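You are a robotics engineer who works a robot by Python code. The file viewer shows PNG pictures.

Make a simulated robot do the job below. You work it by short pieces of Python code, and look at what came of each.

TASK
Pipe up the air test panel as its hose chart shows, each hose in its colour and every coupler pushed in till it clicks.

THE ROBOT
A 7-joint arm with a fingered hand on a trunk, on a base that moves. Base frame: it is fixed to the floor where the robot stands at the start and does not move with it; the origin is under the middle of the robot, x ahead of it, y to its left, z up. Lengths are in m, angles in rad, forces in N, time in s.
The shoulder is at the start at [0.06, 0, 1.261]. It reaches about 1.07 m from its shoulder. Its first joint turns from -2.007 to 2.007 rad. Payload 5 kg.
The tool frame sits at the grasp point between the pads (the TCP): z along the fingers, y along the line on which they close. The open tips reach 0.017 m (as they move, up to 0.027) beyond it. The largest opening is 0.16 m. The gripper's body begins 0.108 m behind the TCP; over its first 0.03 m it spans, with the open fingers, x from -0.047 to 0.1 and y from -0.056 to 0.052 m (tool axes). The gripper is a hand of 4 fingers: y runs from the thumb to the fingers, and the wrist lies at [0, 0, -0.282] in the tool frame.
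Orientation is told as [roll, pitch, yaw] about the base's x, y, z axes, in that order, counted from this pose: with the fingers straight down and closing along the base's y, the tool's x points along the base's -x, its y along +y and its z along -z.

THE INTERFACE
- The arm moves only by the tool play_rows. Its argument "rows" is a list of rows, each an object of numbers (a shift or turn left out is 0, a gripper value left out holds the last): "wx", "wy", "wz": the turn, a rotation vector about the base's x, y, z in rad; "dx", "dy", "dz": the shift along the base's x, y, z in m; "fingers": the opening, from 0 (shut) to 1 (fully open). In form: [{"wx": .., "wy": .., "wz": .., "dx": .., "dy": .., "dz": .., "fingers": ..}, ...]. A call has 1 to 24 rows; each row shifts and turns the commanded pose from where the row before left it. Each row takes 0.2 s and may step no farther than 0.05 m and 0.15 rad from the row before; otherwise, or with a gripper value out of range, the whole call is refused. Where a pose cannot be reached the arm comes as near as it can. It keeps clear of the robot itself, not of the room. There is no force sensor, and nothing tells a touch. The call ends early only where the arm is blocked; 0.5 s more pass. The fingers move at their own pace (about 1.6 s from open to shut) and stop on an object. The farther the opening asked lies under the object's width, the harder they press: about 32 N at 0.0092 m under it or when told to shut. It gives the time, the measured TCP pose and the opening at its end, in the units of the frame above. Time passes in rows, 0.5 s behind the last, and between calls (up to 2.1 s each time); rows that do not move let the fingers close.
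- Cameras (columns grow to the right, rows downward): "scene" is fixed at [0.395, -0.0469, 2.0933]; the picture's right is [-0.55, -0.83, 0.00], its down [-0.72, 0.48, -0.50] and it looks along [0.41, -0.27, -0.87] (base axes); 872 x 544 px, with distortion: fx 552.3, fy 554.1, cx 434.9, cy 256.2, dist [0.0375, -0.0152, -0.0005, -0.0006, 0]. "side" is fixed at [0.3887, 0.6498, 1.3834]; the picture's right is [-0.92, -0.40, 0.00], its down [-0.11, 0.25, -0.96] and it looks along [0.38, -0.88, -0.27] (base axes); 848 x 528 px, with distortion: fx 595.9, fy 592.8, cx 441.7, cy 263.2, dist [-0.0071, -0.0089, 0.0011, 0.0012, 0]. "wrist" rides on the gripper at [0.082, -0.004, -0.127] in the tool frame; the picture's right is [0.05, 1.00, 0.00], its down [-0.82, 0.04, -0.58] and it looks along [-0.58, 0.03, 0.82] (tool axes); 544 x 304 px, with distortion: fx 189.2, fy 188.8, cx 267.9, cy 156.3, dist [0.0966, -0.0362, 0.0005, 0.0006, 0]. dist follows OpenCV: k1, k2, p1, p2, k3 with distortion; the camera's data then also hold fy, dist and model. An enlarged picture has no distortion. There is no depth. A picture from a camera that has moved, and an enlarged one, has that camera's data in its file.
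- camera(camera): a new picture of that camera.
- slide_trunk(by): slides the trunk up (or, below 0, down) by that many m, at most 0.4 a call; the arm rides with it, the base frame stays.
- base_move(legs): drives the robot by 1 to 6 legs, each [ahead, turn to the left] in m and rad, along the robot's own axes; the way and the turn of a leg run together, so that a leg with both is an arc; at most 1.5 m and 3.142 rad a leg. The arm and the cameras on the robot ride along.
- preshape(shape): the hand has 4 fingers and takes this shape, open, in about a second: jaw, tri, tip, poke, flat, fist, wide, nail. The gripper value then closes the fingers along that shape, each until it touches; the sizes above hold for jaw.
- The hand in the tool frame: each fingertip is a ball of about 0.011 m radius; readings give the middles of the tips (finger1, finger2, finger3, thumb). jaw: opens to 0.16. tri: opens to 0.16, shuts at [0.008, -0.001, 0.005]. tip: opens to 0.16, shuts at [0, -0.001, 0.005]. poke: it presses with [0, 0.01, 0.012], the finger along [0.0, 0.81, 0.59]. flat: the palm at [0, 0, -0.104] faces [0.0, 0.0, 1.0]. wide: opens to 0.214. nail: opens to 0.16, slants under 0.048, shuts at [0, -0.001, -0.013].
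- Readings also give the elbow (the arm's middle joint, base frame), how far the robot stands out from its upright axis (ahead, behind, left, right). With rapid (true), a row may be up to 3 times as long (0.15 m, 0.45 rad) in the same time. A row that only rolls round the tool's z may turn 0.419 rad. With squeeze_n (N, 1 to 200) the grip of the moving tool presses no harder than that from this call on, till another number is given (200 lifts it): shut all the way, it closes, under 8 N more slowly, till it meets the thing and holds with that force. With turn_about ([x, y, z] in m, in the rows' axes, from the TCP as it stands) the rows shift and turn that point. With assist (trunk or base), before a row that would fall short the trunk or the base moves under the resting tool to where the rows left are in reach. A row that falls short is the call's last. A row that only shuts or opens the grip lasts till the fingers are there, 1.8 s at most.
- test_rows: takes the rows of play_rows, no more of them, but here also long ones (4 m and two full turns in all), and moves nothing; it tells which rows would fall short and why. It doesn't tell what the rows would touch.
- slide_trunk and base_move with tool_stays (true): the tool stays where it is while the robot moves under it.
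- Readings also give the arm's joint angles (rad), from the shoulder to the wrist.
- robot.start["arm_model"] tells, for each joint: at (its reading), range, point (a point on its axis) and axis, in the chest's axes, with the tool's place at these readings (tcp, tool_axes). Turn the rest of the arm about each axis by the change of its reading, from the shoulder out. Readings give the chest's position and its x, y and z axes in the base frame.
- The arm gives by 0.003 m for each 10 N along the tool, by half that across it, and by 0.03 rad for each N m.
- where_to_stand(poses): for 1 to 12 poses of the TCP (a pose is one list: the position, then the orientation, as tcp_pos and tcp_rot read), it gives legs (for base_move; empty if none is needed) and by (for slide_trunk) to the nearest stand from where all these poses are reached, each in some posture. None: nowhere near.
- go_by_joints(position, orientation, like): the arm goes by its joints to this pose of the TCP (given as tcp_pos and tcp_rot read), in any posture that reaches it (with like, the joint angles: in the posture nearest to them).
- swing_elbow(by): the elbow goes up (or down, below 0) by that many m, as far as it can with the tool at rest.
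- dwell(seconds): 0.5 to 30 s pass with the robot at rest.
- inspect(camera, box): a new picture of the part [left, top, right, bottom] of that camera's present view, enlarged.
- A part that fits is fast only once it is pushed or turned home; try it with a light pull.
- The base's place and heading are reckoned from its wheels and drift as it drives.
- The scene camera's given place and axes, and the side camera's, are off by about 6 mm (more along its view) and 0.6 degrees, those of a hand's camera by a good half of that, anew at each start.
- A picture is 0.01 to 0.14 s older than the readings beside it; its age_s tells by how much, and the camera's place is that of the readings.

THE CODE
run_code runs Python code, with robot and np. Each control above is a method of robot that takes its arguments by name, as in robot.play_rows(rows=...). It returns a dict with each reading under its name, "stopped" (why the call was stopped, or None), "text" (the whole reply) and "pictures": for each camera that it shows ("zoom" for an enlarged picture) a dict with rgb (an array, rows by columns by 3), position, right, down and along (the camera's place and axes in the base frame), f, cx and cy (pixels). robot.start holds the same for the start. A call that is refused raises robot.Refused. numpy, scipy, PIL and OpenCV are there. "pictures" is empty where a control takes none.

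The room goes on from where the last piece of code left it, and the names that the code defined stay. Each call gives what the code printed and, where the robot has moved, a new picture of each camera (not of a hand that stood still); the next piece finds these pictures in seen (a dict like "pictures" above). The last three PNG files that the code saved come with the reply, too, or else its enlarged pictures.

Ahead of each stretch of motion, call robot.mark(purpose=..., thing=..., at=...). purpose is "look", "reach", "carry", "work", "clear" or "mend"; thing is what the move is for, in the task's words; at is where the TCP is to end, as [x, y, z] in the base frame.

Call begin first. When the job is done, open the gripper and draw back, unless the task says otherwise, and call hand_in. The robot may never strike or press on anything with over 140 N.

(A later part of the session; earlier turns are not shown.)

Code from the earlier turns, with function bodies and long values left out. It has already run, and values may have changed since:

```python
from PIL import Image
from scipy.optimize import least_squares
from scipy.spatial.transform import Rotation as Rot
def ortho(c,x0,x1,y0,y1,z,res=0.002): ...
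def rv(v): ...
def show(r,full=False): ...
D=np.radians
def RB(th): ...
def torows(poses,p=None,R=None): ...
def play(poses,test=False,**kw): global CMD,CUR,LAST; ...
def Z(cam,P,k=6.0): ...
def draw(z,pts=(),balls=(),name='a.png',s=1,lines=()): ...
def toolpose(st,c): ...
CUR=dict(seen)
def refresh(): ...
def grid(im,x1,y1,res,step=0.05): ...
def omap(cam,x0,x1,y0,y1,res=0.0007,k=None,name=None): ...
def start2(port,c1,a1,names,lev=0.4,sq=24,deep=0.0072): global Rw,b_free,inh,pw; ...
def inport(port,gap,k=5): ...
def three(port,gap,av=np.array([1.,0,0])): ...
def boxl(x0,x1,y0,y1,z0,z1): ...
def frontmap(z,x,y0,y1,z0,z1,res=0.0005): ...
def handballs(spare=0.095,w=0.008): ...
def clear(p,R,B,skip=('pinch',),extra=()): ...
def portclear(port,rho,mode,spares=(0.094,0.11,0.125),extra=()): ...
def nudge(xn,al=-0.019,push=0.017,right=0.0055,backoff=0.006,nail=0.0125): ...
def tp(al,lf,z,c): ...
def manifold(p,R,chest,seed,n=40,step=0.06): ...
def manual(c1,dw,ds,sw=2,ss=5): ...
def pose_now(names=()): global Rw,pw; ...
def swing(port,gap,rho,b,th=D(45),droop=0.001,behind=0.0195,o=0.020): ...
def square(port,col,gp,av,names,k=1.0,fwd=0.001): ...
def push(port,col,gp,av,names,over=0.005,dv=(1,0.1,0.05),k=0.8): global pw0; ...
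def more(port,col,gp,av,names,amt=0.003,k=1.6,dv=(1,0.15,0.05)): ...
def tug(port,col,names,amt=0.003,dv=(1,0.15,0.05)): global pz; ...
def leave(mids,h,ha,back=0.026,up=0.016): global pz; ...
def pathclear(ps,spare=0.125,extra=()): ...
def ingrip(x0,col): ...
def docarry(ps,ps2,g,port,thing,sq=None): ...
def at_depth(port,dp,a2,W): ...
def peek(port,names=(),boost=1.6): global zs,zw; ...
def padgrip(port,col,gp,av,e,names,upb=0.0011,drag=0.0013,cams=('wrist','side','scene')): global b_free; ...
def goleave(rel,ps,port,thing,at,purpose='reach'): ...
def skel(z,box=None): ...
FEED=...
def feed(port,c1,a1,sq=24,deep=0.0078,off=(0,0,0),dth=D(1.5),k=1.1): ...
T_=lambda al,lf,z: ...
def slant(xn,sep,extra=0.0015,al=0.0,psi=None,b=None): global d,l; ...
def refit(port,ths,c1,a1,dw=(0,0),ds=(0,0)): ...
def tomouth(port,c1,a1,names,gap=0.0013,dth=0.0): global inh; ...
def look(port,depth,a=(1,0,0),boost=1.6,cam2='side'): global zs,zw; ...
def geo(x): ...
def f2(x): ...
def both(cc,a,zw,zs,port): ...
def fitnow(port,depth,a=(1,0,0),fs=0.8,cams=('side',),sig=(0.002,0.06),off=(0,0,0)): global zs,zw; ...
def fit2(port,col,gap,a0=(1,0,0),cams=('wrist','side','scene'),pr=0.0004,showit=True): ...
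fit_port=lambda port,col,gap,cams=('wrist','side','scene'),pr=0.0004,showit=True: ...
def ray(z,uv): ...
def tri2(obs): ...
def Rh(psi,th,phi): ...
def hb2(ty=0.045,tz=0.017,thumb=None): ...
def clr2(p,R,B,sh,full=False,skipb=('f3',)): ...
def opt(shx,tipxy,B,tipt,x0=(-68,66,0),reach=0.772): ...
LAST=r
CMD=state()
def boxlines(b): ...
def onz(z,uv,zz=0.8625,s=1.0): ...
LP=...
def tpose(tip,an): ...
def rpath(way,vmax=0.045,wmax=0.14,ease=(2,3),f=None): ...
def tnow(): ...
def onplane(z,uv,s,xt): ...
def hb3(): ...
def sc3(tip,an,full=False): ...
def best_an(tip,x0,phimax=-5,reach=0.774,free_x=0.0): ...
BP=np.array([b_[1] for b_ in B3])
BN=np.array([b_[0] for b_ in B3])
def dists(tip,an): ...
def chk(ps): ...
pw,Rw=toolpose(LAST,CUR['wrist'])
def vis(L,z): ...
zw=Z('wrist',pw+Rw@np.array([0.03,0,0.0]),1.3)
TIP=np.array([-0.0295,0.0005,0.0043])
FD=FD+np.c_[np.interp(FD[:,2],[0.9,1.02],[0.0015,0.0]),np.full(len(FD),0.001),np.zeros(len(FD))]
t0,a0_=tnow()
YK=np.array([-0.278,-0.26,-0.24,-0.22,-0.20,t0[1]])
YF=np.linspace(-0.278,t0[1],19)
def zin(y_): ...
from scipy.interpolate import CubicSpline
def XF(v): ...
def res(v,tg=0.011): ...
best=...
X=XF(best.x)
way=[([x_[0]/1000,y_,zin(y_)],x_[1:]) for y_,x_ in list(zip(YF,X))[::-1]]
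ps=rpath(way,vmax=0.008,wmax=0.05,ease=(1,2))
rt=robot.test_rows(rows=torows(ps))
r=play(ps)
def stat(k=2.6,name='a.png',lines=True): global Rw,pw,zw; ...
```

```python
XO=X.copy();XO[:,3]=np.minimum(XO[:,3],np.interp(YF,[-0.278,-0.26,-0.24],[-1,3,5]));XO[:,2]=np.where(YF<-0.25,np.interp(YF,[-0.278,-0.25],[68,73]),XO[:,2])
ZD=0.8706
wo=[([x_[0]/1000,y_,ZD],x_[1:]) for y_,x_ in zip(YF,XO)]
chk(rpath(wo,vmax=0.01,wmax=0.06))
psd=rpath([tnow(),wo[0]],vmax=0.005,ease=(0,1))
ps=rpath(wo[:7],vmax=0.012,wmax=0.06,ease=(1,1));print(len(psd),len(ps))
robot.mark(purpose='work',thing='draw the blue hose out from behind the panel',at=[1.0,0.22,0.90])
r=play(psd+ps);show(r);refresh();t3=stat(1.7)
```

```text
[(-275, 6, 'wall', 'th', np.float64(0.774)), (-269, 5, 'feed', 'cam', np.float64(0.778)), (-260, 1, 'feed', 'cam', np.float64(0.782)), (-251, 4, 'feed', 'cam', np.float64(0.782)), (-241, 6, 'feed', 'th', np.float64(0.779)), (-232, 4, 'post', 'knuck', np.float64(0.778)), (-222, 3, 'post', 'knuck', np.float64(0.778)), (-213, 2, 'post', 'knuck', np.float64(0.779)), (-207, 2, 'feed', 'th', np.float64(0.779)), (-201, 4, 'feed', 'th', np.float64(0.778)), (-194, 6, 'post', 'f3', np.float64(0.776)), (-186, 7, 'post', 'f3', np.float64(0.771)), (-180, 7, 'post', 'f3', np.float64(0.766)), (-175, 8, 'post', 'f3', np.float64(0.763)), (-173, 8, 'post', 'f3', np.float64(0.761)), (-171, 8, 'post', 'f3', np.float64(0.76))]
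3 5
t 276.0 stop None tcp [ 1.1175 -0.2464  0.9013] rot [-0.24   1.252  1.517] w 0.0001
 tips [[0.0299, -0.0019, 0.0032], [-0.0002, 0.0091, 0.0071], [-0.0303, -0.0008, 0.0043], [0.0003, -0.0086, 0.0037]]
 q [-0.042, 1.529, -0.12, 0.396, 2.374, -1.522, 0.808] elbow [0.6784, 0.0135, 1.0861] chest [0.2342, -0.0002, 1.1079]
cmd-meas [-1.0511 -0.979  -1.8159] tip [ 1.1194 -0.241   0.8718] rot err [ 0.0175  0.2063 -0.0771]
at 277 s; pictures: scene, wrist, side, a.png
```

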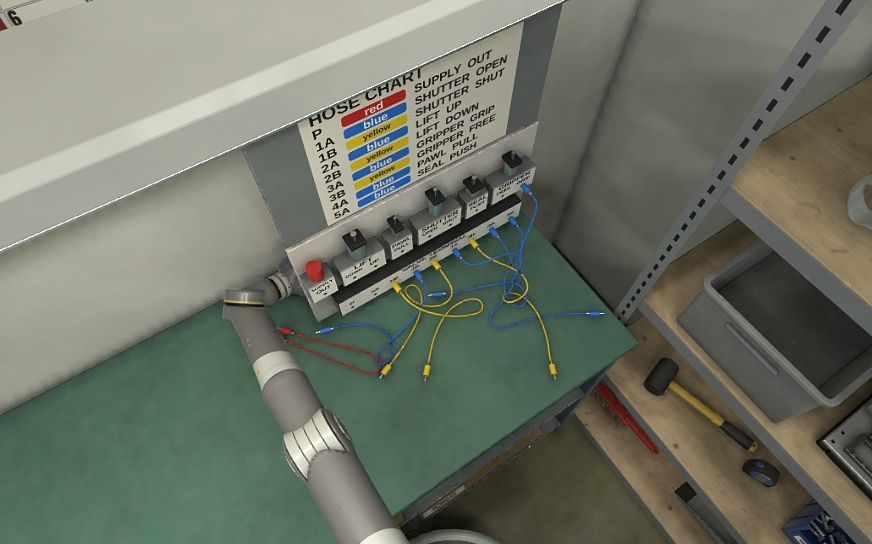

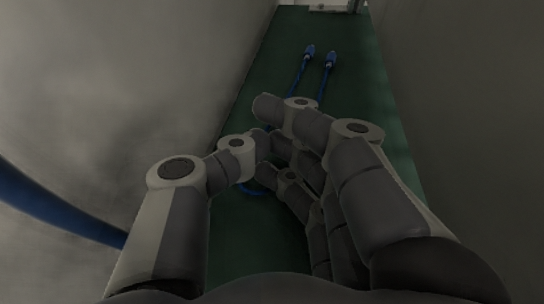

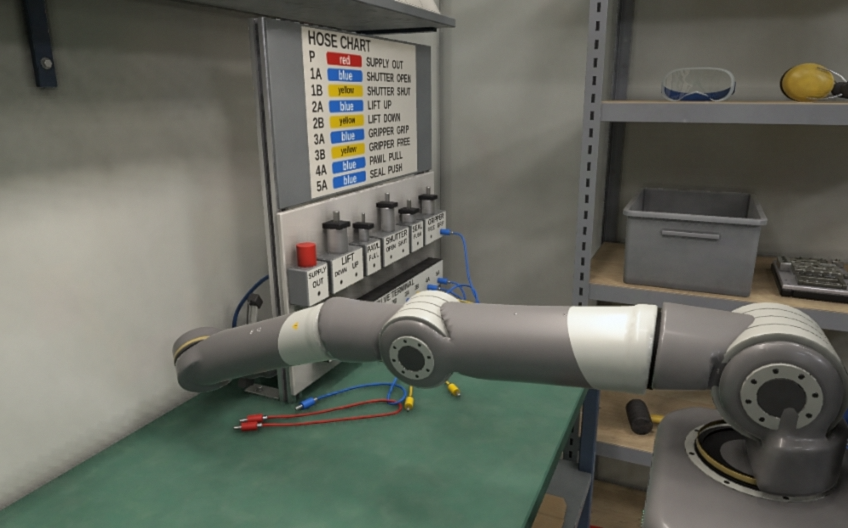

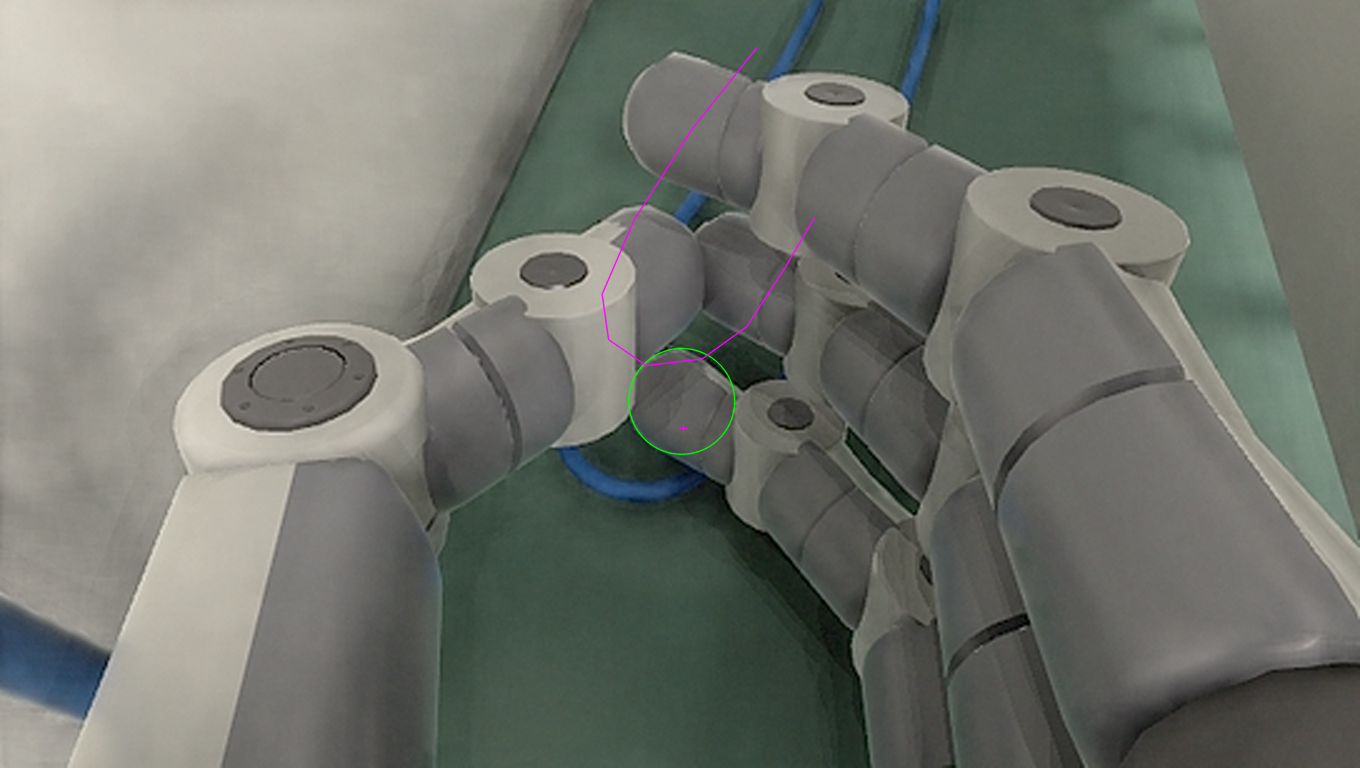

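```python
TIP=np.array([-0.0298,-0.0003,0.0042]);t0,a0_=tnow();print(t0,a0_)
K2=[(-0.15,1.122,-66,67,-7),(-0.125,1.130,-60,66,-7),(-0.10,1.132,-58,66,-6),(-0.05,1.131,-58,66,-5),(0.02,1.130,-57,66,-4)]
w2=[tnow()]+wo[7:-1]+[([1.115,-0.171,ZD],[-72,68,-8])]+[([k[1],k[0],ZD],k[2:]) for k in K2]
ps=rpath(w2,vmax=0.012,wmax=0.06,ease=(1,1));print(len(ps))
for P,Q,f in ps:
    zt=Q[:,2];psi=np.arctan2(zt[1],zt[0]);th=np.arccos(-zt[2]);M=(rv([0,0,psi])@RB(th)).T@Q;an=np.degrees([psi,th,np.arctan2(M[1,0],M[0,0])]);tip=P+Q@TIP
    o,N,d=dists(tip,an);print(tip.round(3),an.round(0),'%.3f'%d,{k:(round(v.min()*1000),str(N[v.argmin()])) for k,v in o.items() if v.min()<0.009 and k!='bench'})
```

```text
[ 1.118  -0.2421  0.8704] [-78.4559  72.2549   4.7562]
27
[ 1.115 -0.236  0.871] [-79.  71.   5.] 0.777 {'post': (4, 'knuck'), 'feed': (6, 'th')}
[ 1.11  -0.227  0.871] [-80.  68.   4.] 0.777 {'post': (3, 'knuck'), 'feed': (7, 'th')}
[ 1.107 -0.216  0.871] [-81.  67.   3.] 0.778 {'post': (1, 'knuck'), 'feed': (4, 'th')}
[ 1.106 -0.209  0.871] [-80.  70.   1.] 0.778 {'post': (1, 'knuck'), 'feed': (2, 'th')}
[ 1.107 -0.203  0.871] [-79.  72.  -1.] 0.778 {'post': (2, 'knuck'), 'feed': (3, 'th')}
[ 1.109 -0.197  0.871] [-78.  74.  -3.] 0.776 {'post': (4, 'f3'), 'feed': (7, 'th')}
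[ 1.111 -0.189  0.871] [-77.  73.  -6.] 0.772 {'post': (6, 'f3')}
[ 1.112 -0.182  0.871] [-75.  72.  -8.] 0.768 {'post': (6, 'f3')}
[ 1.114 -0.176  0.871] [-73.  70.  -9.] 0.763 {'post': (7, 'f3')}
[ 1.116 -0.168  0.871] [-71.  68.  -8.] 0.755 {'post': (7, 'f3')}
[ 1.119 -0.157  0.871] [-68.  67.  -7.] 0.746 {'bolt': (8, 'f3')}
[ 1.123 -0.147  0.871] [-65.  67.  -7.] 0.738 {'plate': (4, 'f3'), 'bolt': (3, 'f3')}
[ 1.127 -0.136  0.871] [-62.  66.  -7.] 0.732 {'wall': (9, 'th'), 'plate': (-1, 'f3'), 'bolt': (-3, 'f3')}
[ 1.13  -0.125  0.871] [-60.  66.  -7.] 0.727 {'wall': (8, 'th'), 'plate': (1, 'f3'), 'bolt': (-4, 'f3')}
[ 1.131 -0.113  0.871] [-59.  66.  -7.] 0.725 {'wall': (8, 'th'), 'plate': (2, 'f3'), 'bolt': (-3, 'f3')}
[ 1.132 -0.102  0.871] [-58.  66.  -6.] 0.724 {'wall': (8, 'th'), 'plate': (2, 'f3'), 'bolt': (2, 'f3')}
[ 1.132 -0.09   0.871] [-58.  66.  -6.] 0.726 {'wall': (9, 'th'), 'plate': (8, 'f3')}
[ 1.132 -0.079  0.871] [-58.  66.  -6.] 0.727 {'wall': (9, 'th')}
[ 1.131 -0.067  0.871] [-58.  66.  -5.] 0.729 {}
[ 1.131 -0.055  0.871] [-58.  66.  -5.] 0.731 {}
[ 1.131 -0.044  0.871] [-58.  66.  -5.] 0.733 {}
[ 1.131 -0.032  0.871] [-58.  66.  -5.] 0.735 {}
[ 1.131 -0.021  0.871] [-58.  66.  -5.] 0.738 {}
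[ 1.13  -0.009  0.871] [-58.  66.  -4.] 0.740 {}
[1.13  0.003 0.871] [-57.  66.  -4.] 0.742 {}
[1.13  0.014 0.871] [-57.  66.  -4.] 0.744 {}
[1.13  0.02  0.871] [-57.  66.  -4.] 0.745 {}
at 277 s; pictures: none, as the robot has not moved
```

```python
YK=np.array([-0.171,-0.15,-0.13,-0.11,-0.085,-0.05]);YF2=np.linspace(-0.171,-0.05,16)
def XF2(v): return CubicSpline(YK,np.vstack([[1115,-72,68,-9],v.reshape(-1,4)]),bc_type='natural')(YF2)
def res(v,tg=0.008):
    X=XF2(v);r=[]
    for y_,x_ in zip(YF2,X):
        o,N,d=dists((x_[0]/1000,y_,0.8715),x_[1:]);r+=[np.maximum(0,tg-o[k].min())*1000 for k in o if k!='bench']+[(x_[3]+4)*0.12,(x_[2]-66)*0.08]
    r+=list((np.diff(X,2,axis=0)*[1,2,2,1.5]).ravel())+list((np.diff(X,axis=0)*[0.1,0.1,0.15,0.1]).ravel())+[(X[-1,1]+58)*0.3,(X[-1,0]-1131)*0.3]
    return np.array(r)
s=least_squares(res,np.array([[1122,-66,66,-12],[1130,-60,65,-15],[1132,-58,65,-14],[1132,-58,65,-9],[1131,-58,66,-5.]]).ravel(),max_nfev=30);X2=XF2(s.x)
for y_,x_ in zip(YF2,X2):
    o,N,d=dists((x_[0]/1000,y_,0.8715),x_[1:]);R_=Rh(*D(x_[1:]))
    print('%.3f'%y_,x_.round(0),'incl %.0f'%np.degrees(np.arcsin((R_@np.array([0,0.83,-0.56]))[2])),{k:(round(v.min()*1000),str(N[v.argmin()])) for k,v in o.items() if v.min()<0.009 and k!='bench'})
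```

```text
-0.171 [1115.  -72.   68.   -9.] incl 19 {'post': (7, 'f3')}
-0.163 [1119.  -68.   69.  -12.] incl 21 {'post': (7, 'f3')}
-0.155 [1123.  -64.   69.  -14.] incl 23 {}
-0.147 [1127.  -61.   70.  -17.] incl 25 {'plate': (8, 'f3'), 'bolt': (9, 'f3'), 'feed': (6, 't1')}
-0.139 [1131.  -58.   70.  -19.] incl 26 {'plate': (6, 'f3'), 'bolt': (6, 'f3'), 'feed': (7, 't1')}
-0.131 [1135.  -55.   69.  -20.] incl 27 {'wall': (9, 'th'), 'plate': (7, 'f3'), 'bolt': (5, 'f3')}
-0.123 [1137.  -54.   69.  -20.] incl 27 {'wall': (7, 't1'), 'plate': (8, 'f3'), 'bolt': (6, 'f3')}
-0.115 [1138.  -53.   69.  -19.] incl 27 {'wall': (6, 't1'), 'plate': (8, 'f3'), 'bolt': (6, 'f3')}
-0.106 [1138.  -52.   69.  -17.] incl 25 {'wall': (7, 't1'), 'plate': (8, 'f3'), 'bolt': (7, 'f3')}
-0.098 [1138.  -52.   68.  -15.] incl 24 {'wall': (8, 'th'), 'plate': (7, 'f3')}
-0.090 [1138.  -52.   68.  -13.] incl 22 {'wall': (8, 'th')}
-0.082 [1138.  -52.   67.  -11.] incl 21 {'wall': (9, 'th')}
-0.074 [1137.  -53.   67.   -8.] incl 19 {}
-0.066 [1135.  -54.   66.   -6.] incl 18 {}
-0.058 [1134.  -55.   66.   -4.] incl 17 {}
-0.050 [1132.  -56.   65.   -2.] incl 15 {}
at 277 s; pictures: none, as the robot has not moved
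```

```python
X3=X2.copy();X3[:,3]=np.maximum(X3[:,3],-17);X3[:,0]=np.minimum(X3[:,0],1137)
w2=[tnow()]+wo[7:-1]+[([x_[0]/1000,y_,ZD],x_[1:]) for y_,x_ in list(zip(YF2,X3))[::2]]+[([1.132,-0.02,ZD],[-56,66,-3])]
ps=rpath(w2,vmax=0.014,wmax=0.06,ease=(1,1));print(len(ps));chk(ps)
r=play(ps);show(r);refresh();t3=stat(1.3,lines=False)
```

```text
25
[(-236, 4, 'post', 'knuck', np.float64(0.777)), (-226, 3, 'post', 'knuck', np.float64(0.777)), (-214, 1, 'post', 'knuck', np.float64(0.778)), (-208, 1, 'post', 'knuck', np.float64(0.778)), (-201, 3, 'post', 'knuck', np.float64(0.778)), (-194, 5, 'post', 'f3', np.float64(0.775)), (-187, 6, 'post', 'f3', np.float64(0.771)), (-180, 7, 'post', 'f3', np.float64(0.766)), (-174, 7, 'post', 'f3', np.float64(0.761)), (-166, 7, 'post', 'f3', np.float64(0.753)), (-162, 8, 'post', 'f3', np.float64(0.746)), (-158, 8, 'post', 'f3', np.float64(0.74)), (-152, 10, 'post', 'f3', np.float64(0.734)), (-146, 6, 'feed', 't1', np.float64(0.727)), (-138, 4, 'bolt', 'f3', np.float64(0.72)), (-126, 4, 'bolt', 'f3', np.float64(0.713)), (-112, 4, 'bolt', 'f3', np.float64(0.709)), (-98, 6, 'plate', 'f3', np.float64(0.709)), (-87, 10, 'wall', 'th', np.float64(0.71)), (-76, 9, 'wall', 'th', np.float64(0.713)), (-67, 9, 'bench', 'f3', np.float64(0.717)), (-55, 9, 'bench', 'f3', np.float64(0.72)), (-41, 8, 'bench', 'f3', np.float64(0.725)), (-27, 8, 'bench', 'f3', np.float64(0.729)), (-20, 8, 'bench', 'f3', np.float64(0.731))]
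t 285.1 stop None tcp [ 1.1376 -0.0248  0.8998] rot [0.119 1.148 2.294] w 0.0001
 tips [[0.0299, -0.0019, 0.0032], [-0.0002, 0.0091, 0.0071], [-0.0303, -0.0008, 0.0043], [0.0003, -0.0086, 0.0037]]
 q [-0.295, 1.225, -0.077, 0.935, 2.182, -1.232, 0.745] elbow [0.6548, 0.1085, 1.2017] chest [0.232, 0.0014, 1.1068]
cmd-meas [-0.2362 -1.0538 -0.293 ] tip [ 1.1325 -0.0185  0.8704] rot err [ 0.0794  0.1138 -0.1334]
at 286 s; pictures: scene, wrist, side, a.png
```

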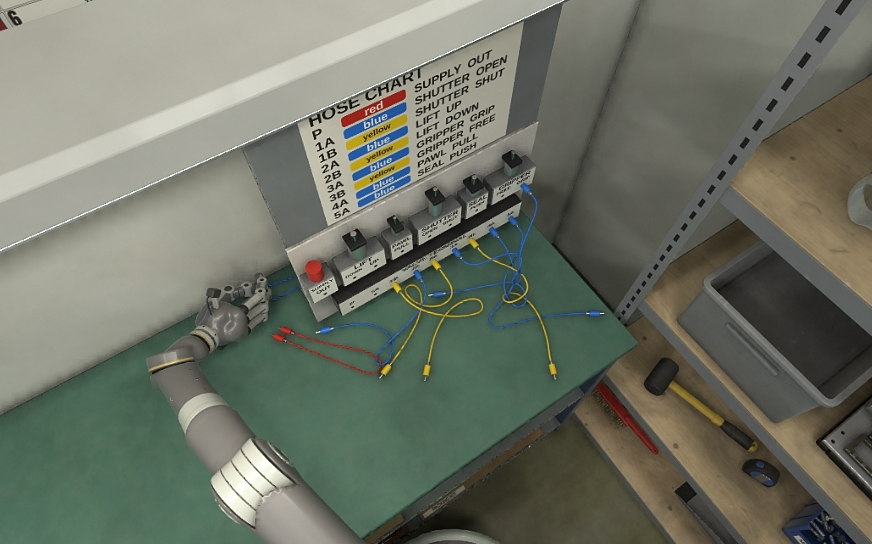

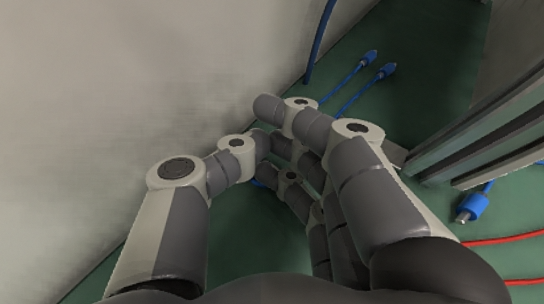

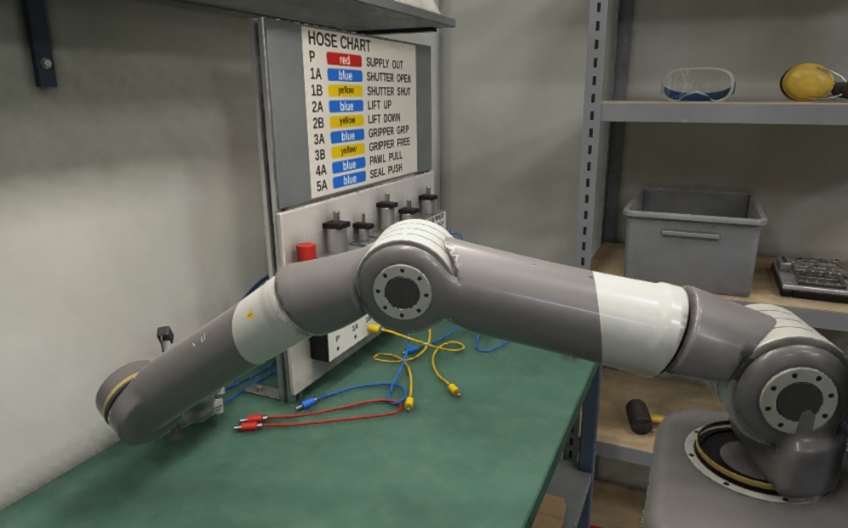

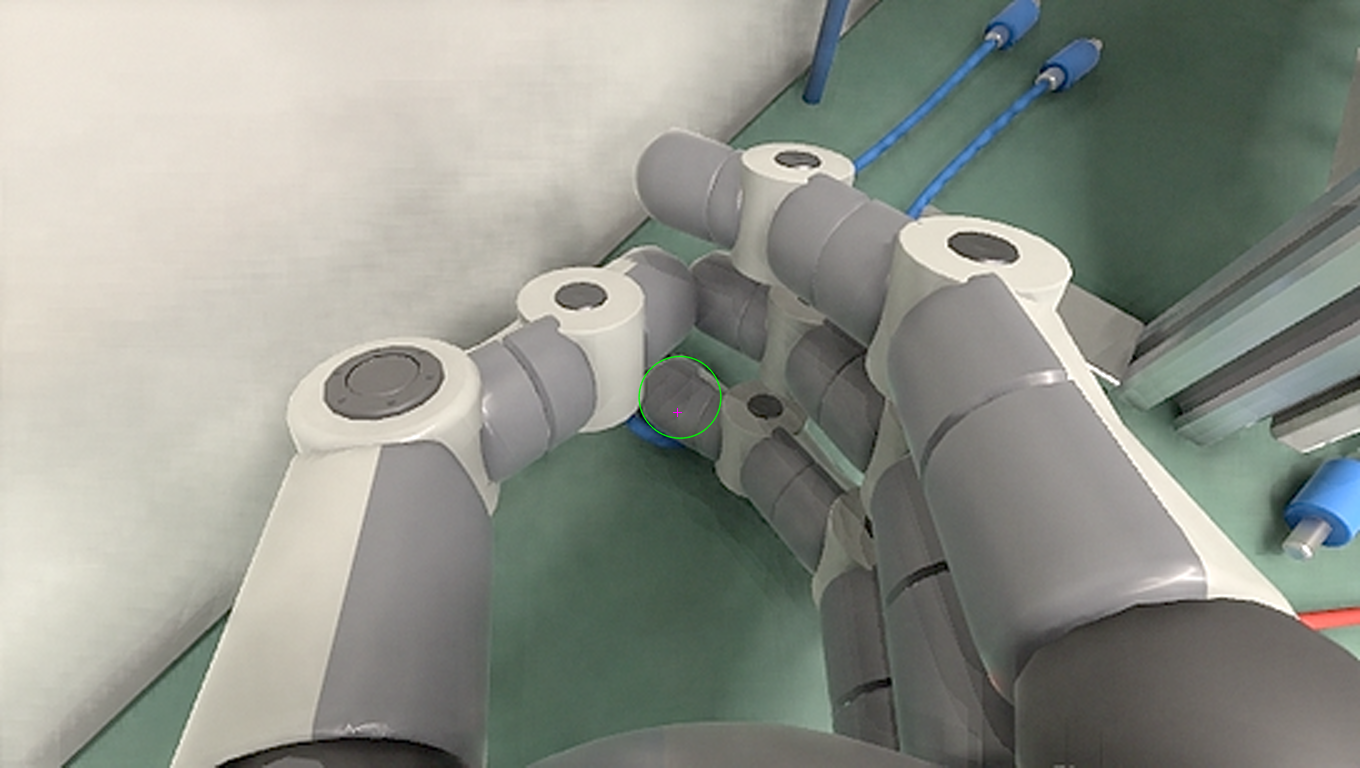

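```python
z=Z('wrist',np.array([1.11,-0.19,0.865]),3.5);z['rgb']=np.clip((z['rgb'].astype(float)/255)**0.65*255*1.2,0,255).astype(np.uint8)
im=grid(ortho(z,1.04,1.19,-0.33,-0.08,0.864,0.0003),1.19,-0.08,0.0003);Image.fromarray(im).save('a.png')
draw(z,[],[],'b.png',2)
z=Z('side',np.array([1.11,-0.12,0.865]),6);z['rgb']=np.clip((z['rgb'].astype(float)/255)**0.65*255*1.2,0,255).astype(np.uint8)
draw(z,[],[],'c.png',1.3)
```

```text
at 290 s; pictures: a.png, b.png, c.png
```

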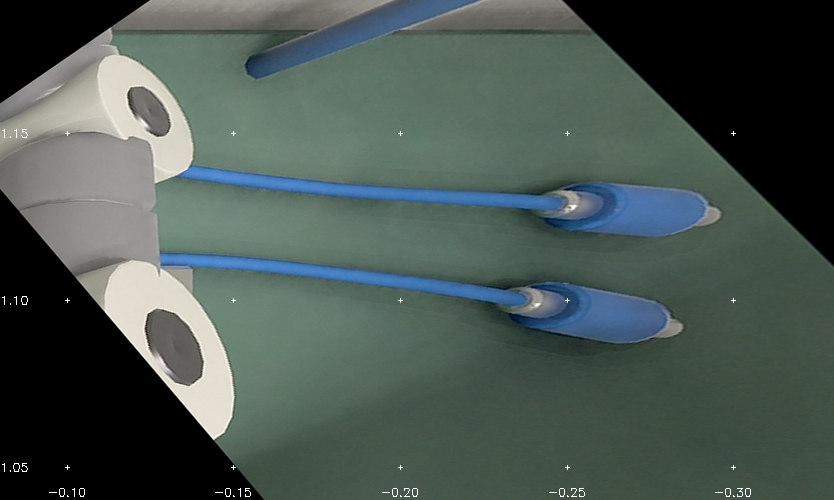

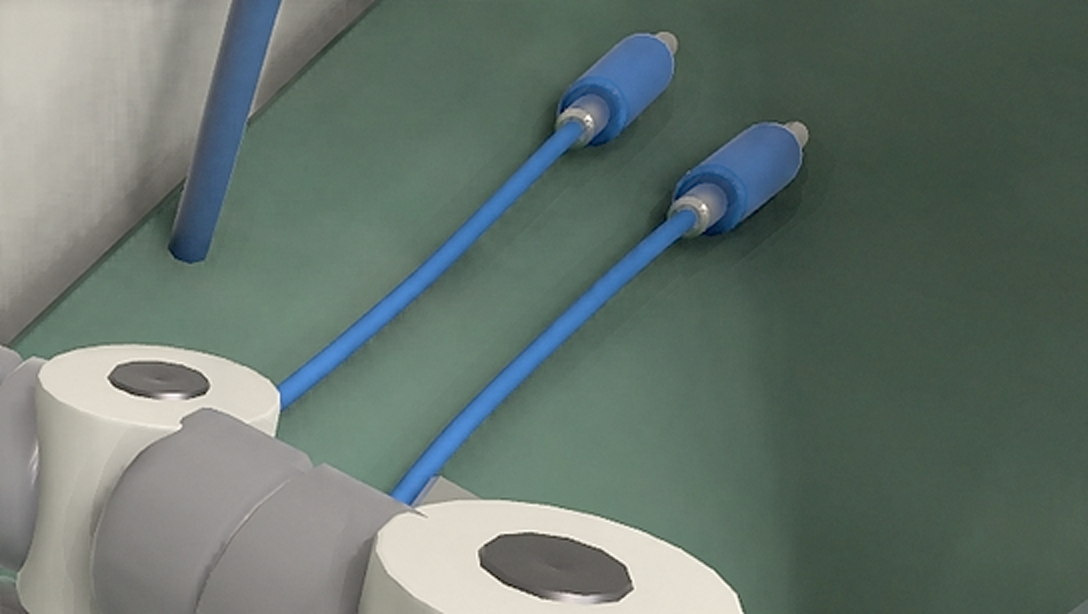

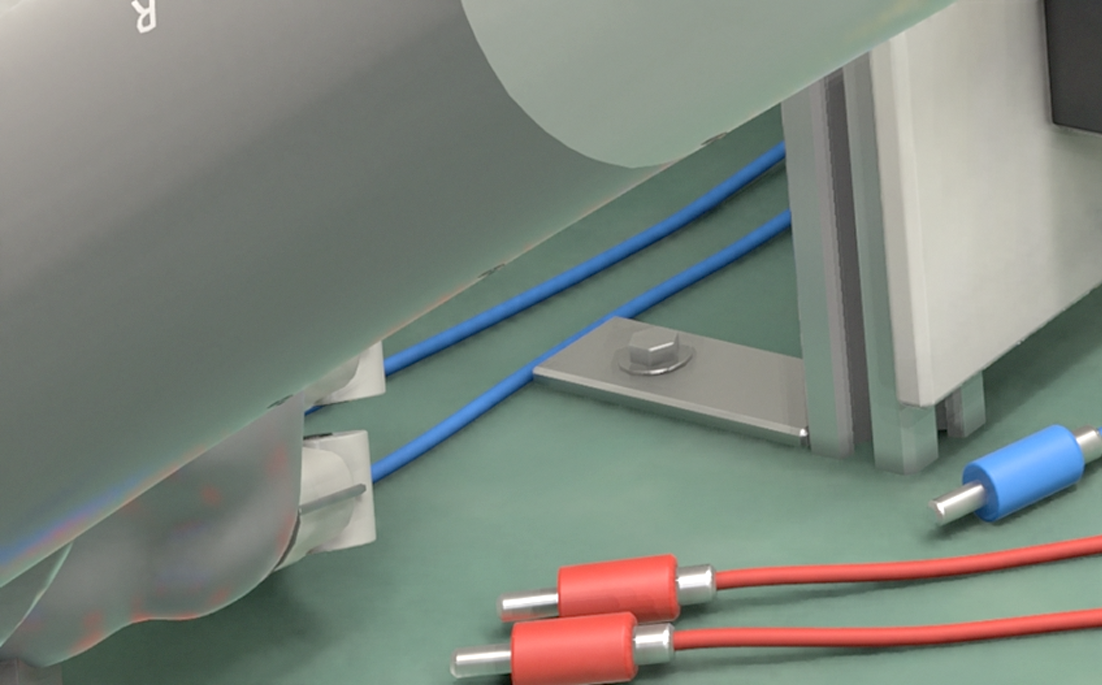

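```python
w3=[tnow(),([1.142,0.005,ZD],[-46,69,-3]),([1.149,0.04,ZD],[-39,71,-3]),([1.150,0.085,ZD],[-38,71,-3]),([1.150,0.125,ZD],[-38,71,-3])]
ps=rpath(w3,vmax=0.016,wmax=0.06,ease=(1,1));print(len(ps))
for P,Q,f in ps:
    zt=Q[:,2];psi=np.arctan2(zt[1],zt[0]);th=np.arccos(-zt[2]);M=(rv([0,0,psi])@RB(th)).T@Q;an=np.degrees([psi,th,np.arctan2(M[1,0],M[0,0])]);tip=P+Q@TIP
    o,N,d=dists(tip,an);print(tip.round(3),an.round(0),'%.3f'%d,{k:(round(v.min()*1000),str(N[v.argmin()])) for k,v in o.items() if v.min()<0.012})
    assert o['wall'].min()>0.003
r=play(ps);show(r);refresh();t3=stat(1.3,lines=False)
z=Z('side',np.array([1.11,-0.08,0.865]),5);z['rgb']=np.clip((z['rgb'].astype(float)/255)**0.65*255*1.2,0,255).astype(np.uint8)
draw(z,[],[],'c.png',1.3)
```

```text
12
[ 1.134 -0.017  0.871] [-54.  66.  -3.] 0.727 {'wall': (11, 'th'), 'bench': (8, 'f3')}
[ 1.137 -0.01   0.871] [-51.  67.  -3.] 0.718 {'bench': (8, 'f3')}
[ 1.14  -0.001  0.871] [-48.  68.  -3.] 0.710 {'wall': (10, 'th'), 'bench': (8, 'f3')}
[1.143 0.01  0.871] [-45.  69.  -3.] 0.703 {'wall': (8, 'th'), 'bench': (8, 'f3')}
[1.147 0.023 0.871] [-41.  70.  -3.] 0.697 {'wall': (6, 'th'), 'bench': (8, 'f3')}
[1.149 0.038 0.871] [-39.  71.  -3.] 0.695 {'wall': (4, 'th'), 'bench': (8, 'f3')}
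[1.15  0.054 0.871] [-38.  71.  -3.] 0.698 {'wall': (3, 'th'), 'bench': (8, 'f3')}
[1.15  0.07  0.871] [-38.  71.  -3.] 0.702 {'wall': (3, 'th'), 'bench': (8, 'f3')}
Traceback (most recent call last):
  File "code219", line 6, in <module>
    assert o['wall'].min()>0.003
           ^^^^^^^^^^^^^^^^^^^^^
AssertionError
at 290 s; pictures: none, as the robot has not moved
```

```python
w3=[tnow(),([1.141,0.005,ZD],[-46,69,-3]),([1.147,0.04,ZD],[-38,70,-3]),([1.148,0.085,ZD],[-37,70,-3]),([1.148,0.125,ZD],[-37,70,-3])]
ps=rpath(w3,vmax=0.016,wmax=0.06,ease=(1,1));print(len(ps));chk(ps)
r=play(ps);show(r);refresh();t3=stat(1.3,lines=False)
z=Z('side',np.array([1.11,-0.08,0.865]),5);z['rgb']=np.clip((z['rgb'].astype(float)/255)**0.65*255*1.2,0,255).astype(np.uint8)
draw(z,[],[],'c.png',1.3)
```

```text
13
[(-18, 8, 'bench', 'f3', np.float64(0.727)), (-11, 8, 'bench', 'f3', np.float64(0.719)), (-3, 8, 'bench', 'f3', np.float64(0.711)), (7, 8, 'bench', 'f3', np.float64(0.704)), (17, 8, 'wall', 'th', np.float64(0.697)), (30, 6, 'wall', 'th', np.float64(0.691)), (44, 5, 'wall', 'th', np.float64(0.691)), (59, 5, 'wall', 'th', np.float64(0.694)), (74, 4, 'wall', 'th', np.float64(0.698)), (88, 4, 'wall', 'th', np.float64(0.702)), (103, 4, 'wall', 'th', np.float64(0.708)), (118, 4, 'wall', 'th', np.float64(0.713)), (125, 4, 'wall', 'th', np.float64(0.716))]
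t 294.7 stop None tcp [1.1528 0.1209 0.9026] rot [0.162 1.22  2.659] w 0.0001
 tips [[0.0299, -0.0019, 0.0032], [-0.0002, 0.0091, 0.0071], [-0.0302, 0.0038, 0.0056], [0.0003, -0.0086, 0.0037]]
 q [-0.456, 1.203, -0.101, 1.037, 1.923, -1.073, 0.81] elbow [0.6327, 0.1612, 1.2087] chest [0.2318, 0.0013, 1.1068]
cmd-meas [ 0.595   2.1548 -2.3716] tip [1.1459 0.1187 0.8723] rot err [-0.343   0.0976 -0.428 ]
at 297 s; pictures: scene, wrist, side, a.png, c.png
```

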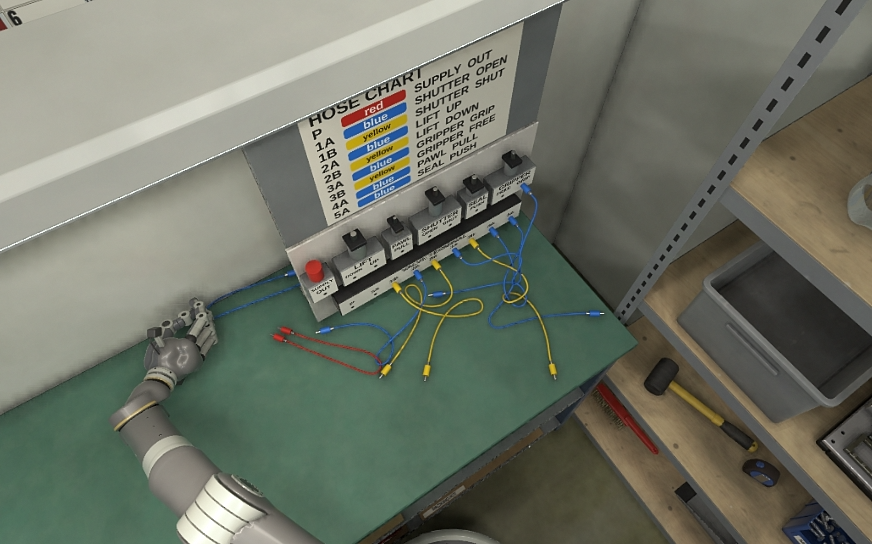

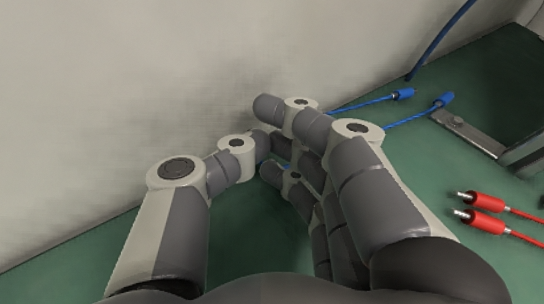

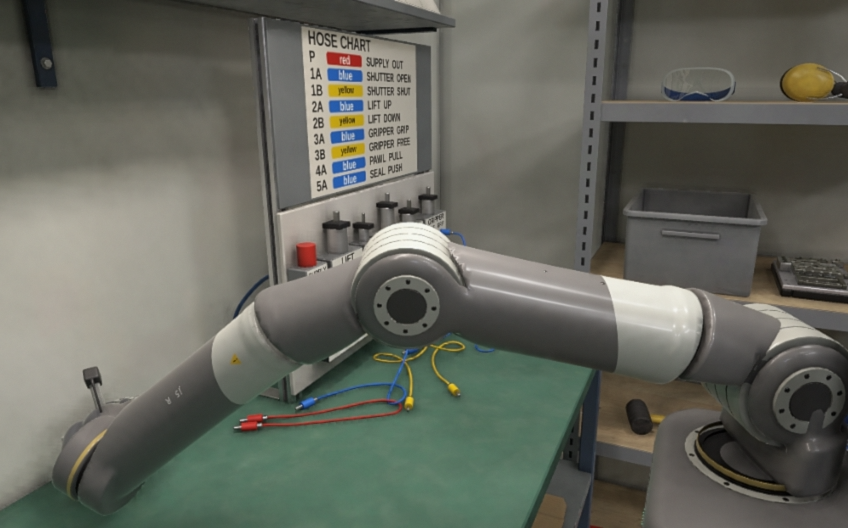

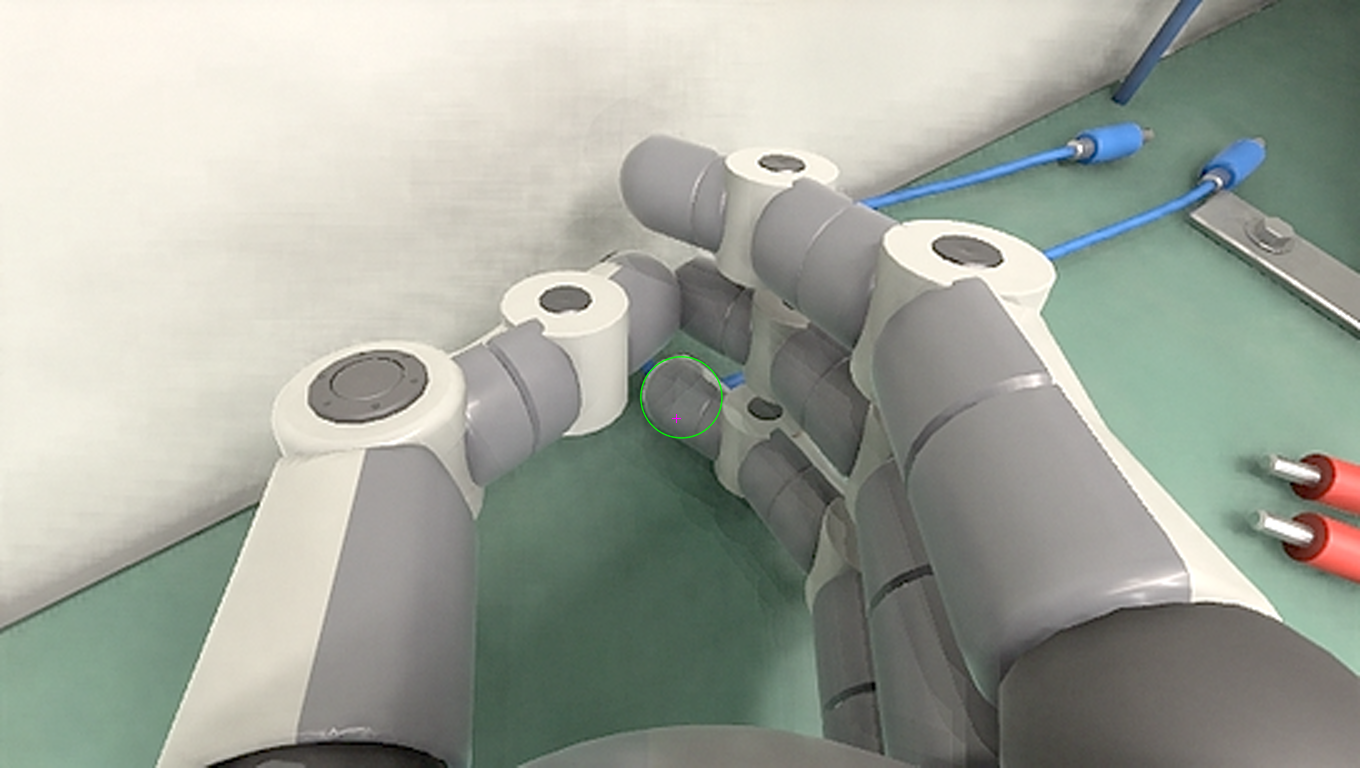

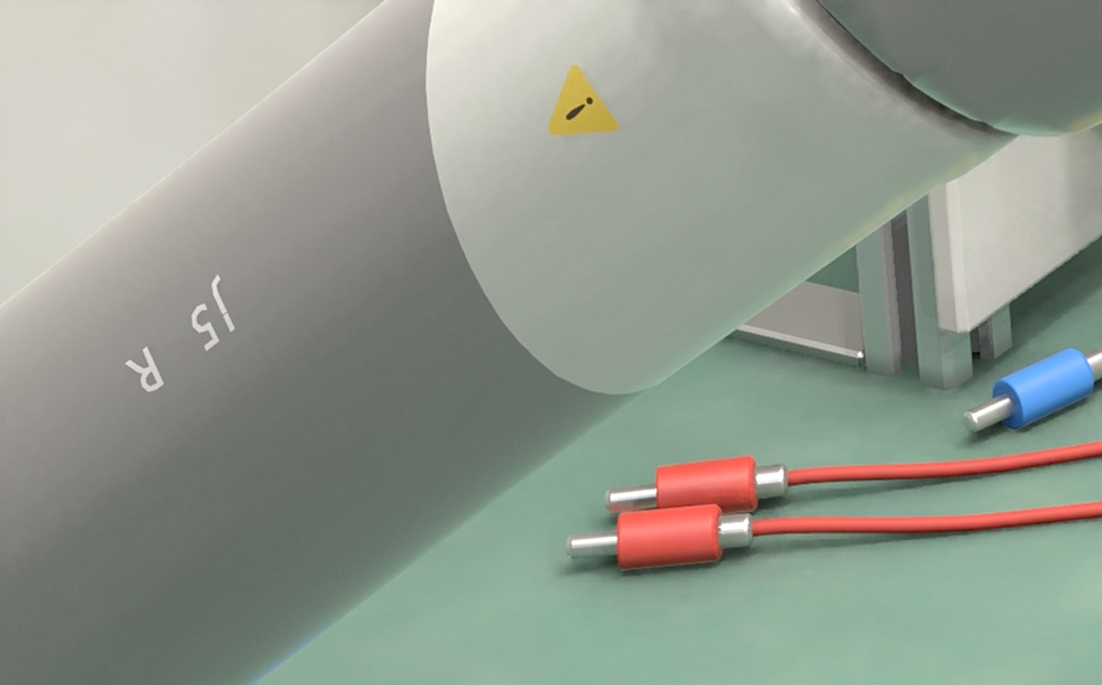

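```python
z=Z('wrist',np.array([1.12,-0.135,0.867]),6);z['rgb']=np.clip((z['rgb'].astype(float)/255)**0.7*255*1.2,0,255).astype(np.uint8)
draw(z,[],[],'b.png',2.2)
z2=Z('wrist',np.array([1.13,-0.05,0.867]),2.6);z2['rgb']=np.clip((z2['rgb'].astype(float)/255)**0.7*255*1.2,0,255).astype(np.uint8)
im=grid(ortho(z2,1.05,1.19,-0.2,0.06,0.8665,0.0003),1.19,0.06,0.0003);Image.fromarray(im).save('a.png')
omap('scene',1.0,1.19,-0.2,0.2,0.0004,name='c.png')
```

```text
at 300 s; pictures: b.png, a.png, c.png
```

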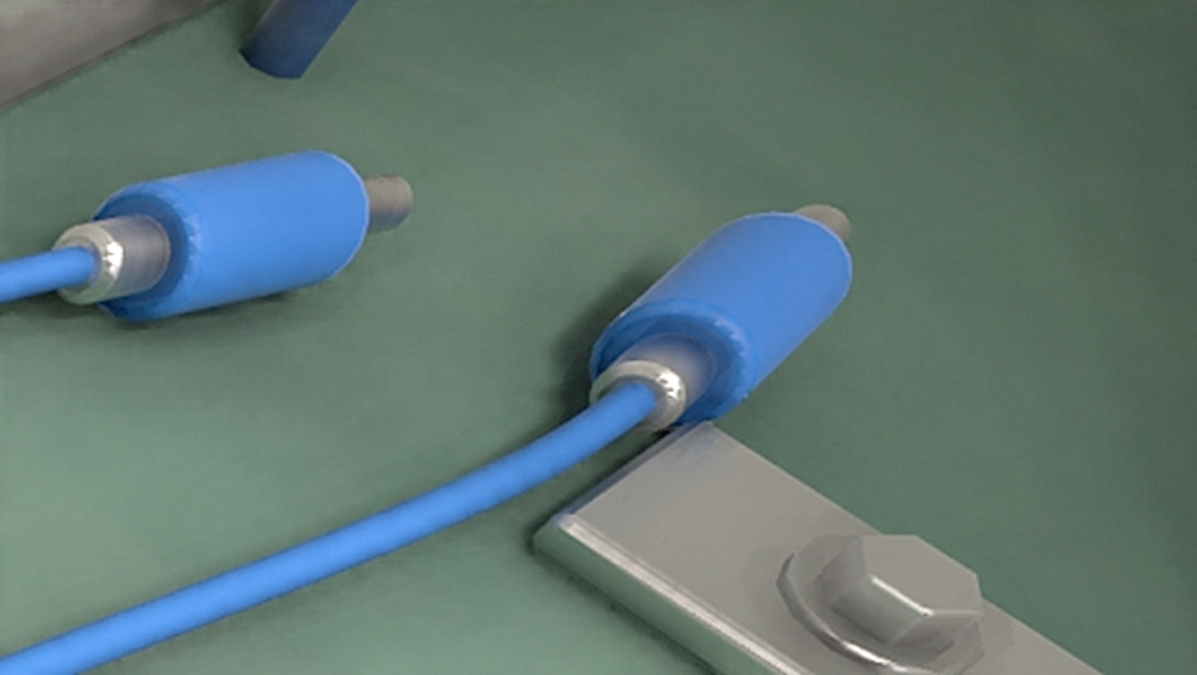

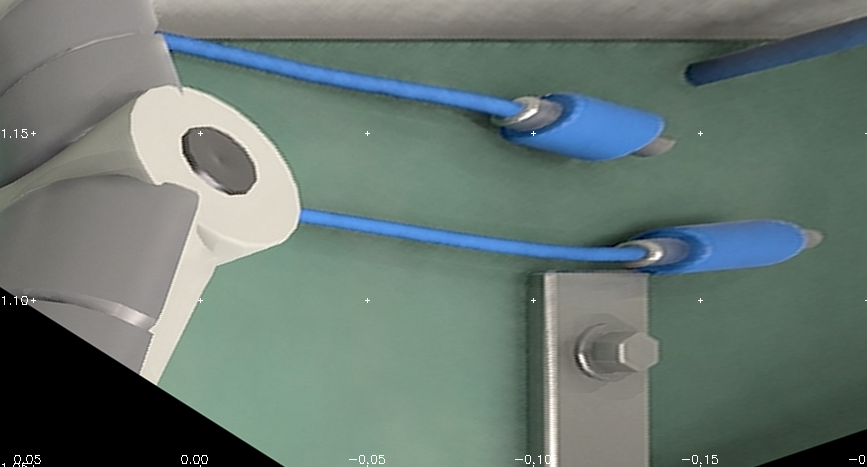

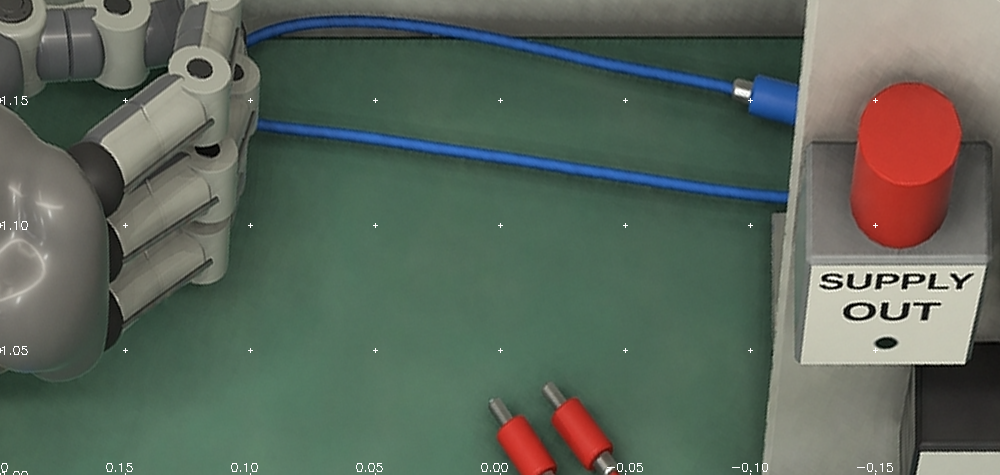

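```python
t0,a0_=tnow()
w4=[(t0,a0_),([1.143,0.118,0.886],[-38,69,-4]),([1.112,0.02,0.895],[-43,67,-7]),([1.097,-0.070,0.888],[-46,66,-9]),([1.096,-0.084,0.8718],[-46,66,-9])]
ps=rpath(w4,vmax=0.03,wmax=0.08,ease=(2,3))
ps2=rpath([w4[-1],([1.128,-0.084,0.8714],[-46,66,-9])],vmax=0.012,ease=(1,1))
chk(ps+ps2)
robot.mark(purpose='mend',thing='blue coupler caught on the foot plate',at=ps2[-1][0].tolist())
r=play(ps+ps2);show(r);refresh();t3=stat(1.5,lines=False)
omap('scene',1.0,1.19,-0.2,0.2,0.0004,name='c.png');
z=Z('side',np.array([1.12,-0.13,0.865]),6);z['rgb']=np.clip((z['rgb'].astype(float)/255)**0.65*255*1.2,0,255).astype(np.uint8)
draw(z,[],[],'b.png',1.0);
```

```text
[(123, 6, 'wall', 'th', np.float64(0.714)), (109, 12, 'wall', 'th', np.float64(0.707)), (83, 21, 'wall', 'th', np.float64(0.695)), (57, 29, 'wall', 'th', np.float64(0.684)), (30, 33, 'bench', 'f3', np.float64(0.673)), (3, 33, 'bench', 'f3', np.float64(0.665)), (-24, 32, 'bench', 'f3', np.float64(0.658)), (-51, 30, 'bench', 'f3', np.float64(0.652)), (-71, 20, 'post', 'f2', np.float64(0.648)), (-81, 11, 'post', 'f2', np.float64(0.647)), (-84, 8, 'post', 'f2', np.float64(0.647)), (-84, 10, 'post', 'f3', np.float64(0.652)), (-84, 10, 'plate', 'f3', np.float64(0.663)), (-84, 10, 'plate', 'f3', np.float64(0.673)), (-84, 10, 'bench', 'f3', np.float64(0.678))]
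t 304.2 stop None tcp [ 1.1375 -0.0864  0.9026] rot [0.336 1.126 2.703] w 0.0001
 tips [[0.0299, -0.0019, 0.0032], [0.0003, 0.0088, 0.0079], [-0.0304, -0.001, 0.0039], [0.0002, -0.0077, 0.0025]]
 q [-0.237, 1.08, -0.155, 1.25, 1.826, -0.888, 0.733] elbow [0.6433, 0.0798, 1.2539] chest [0.2322, 0.0013, 1.1068]
cmd-meas [-0.9285  0.2326 -2.0125] tip [ 1.129  -0.0833  0.8729] rot err [ 0.0631 -0.087  -0.2211]
at 307 s; pictures: scene, wrist, side, a.png, c.png, b.png
```

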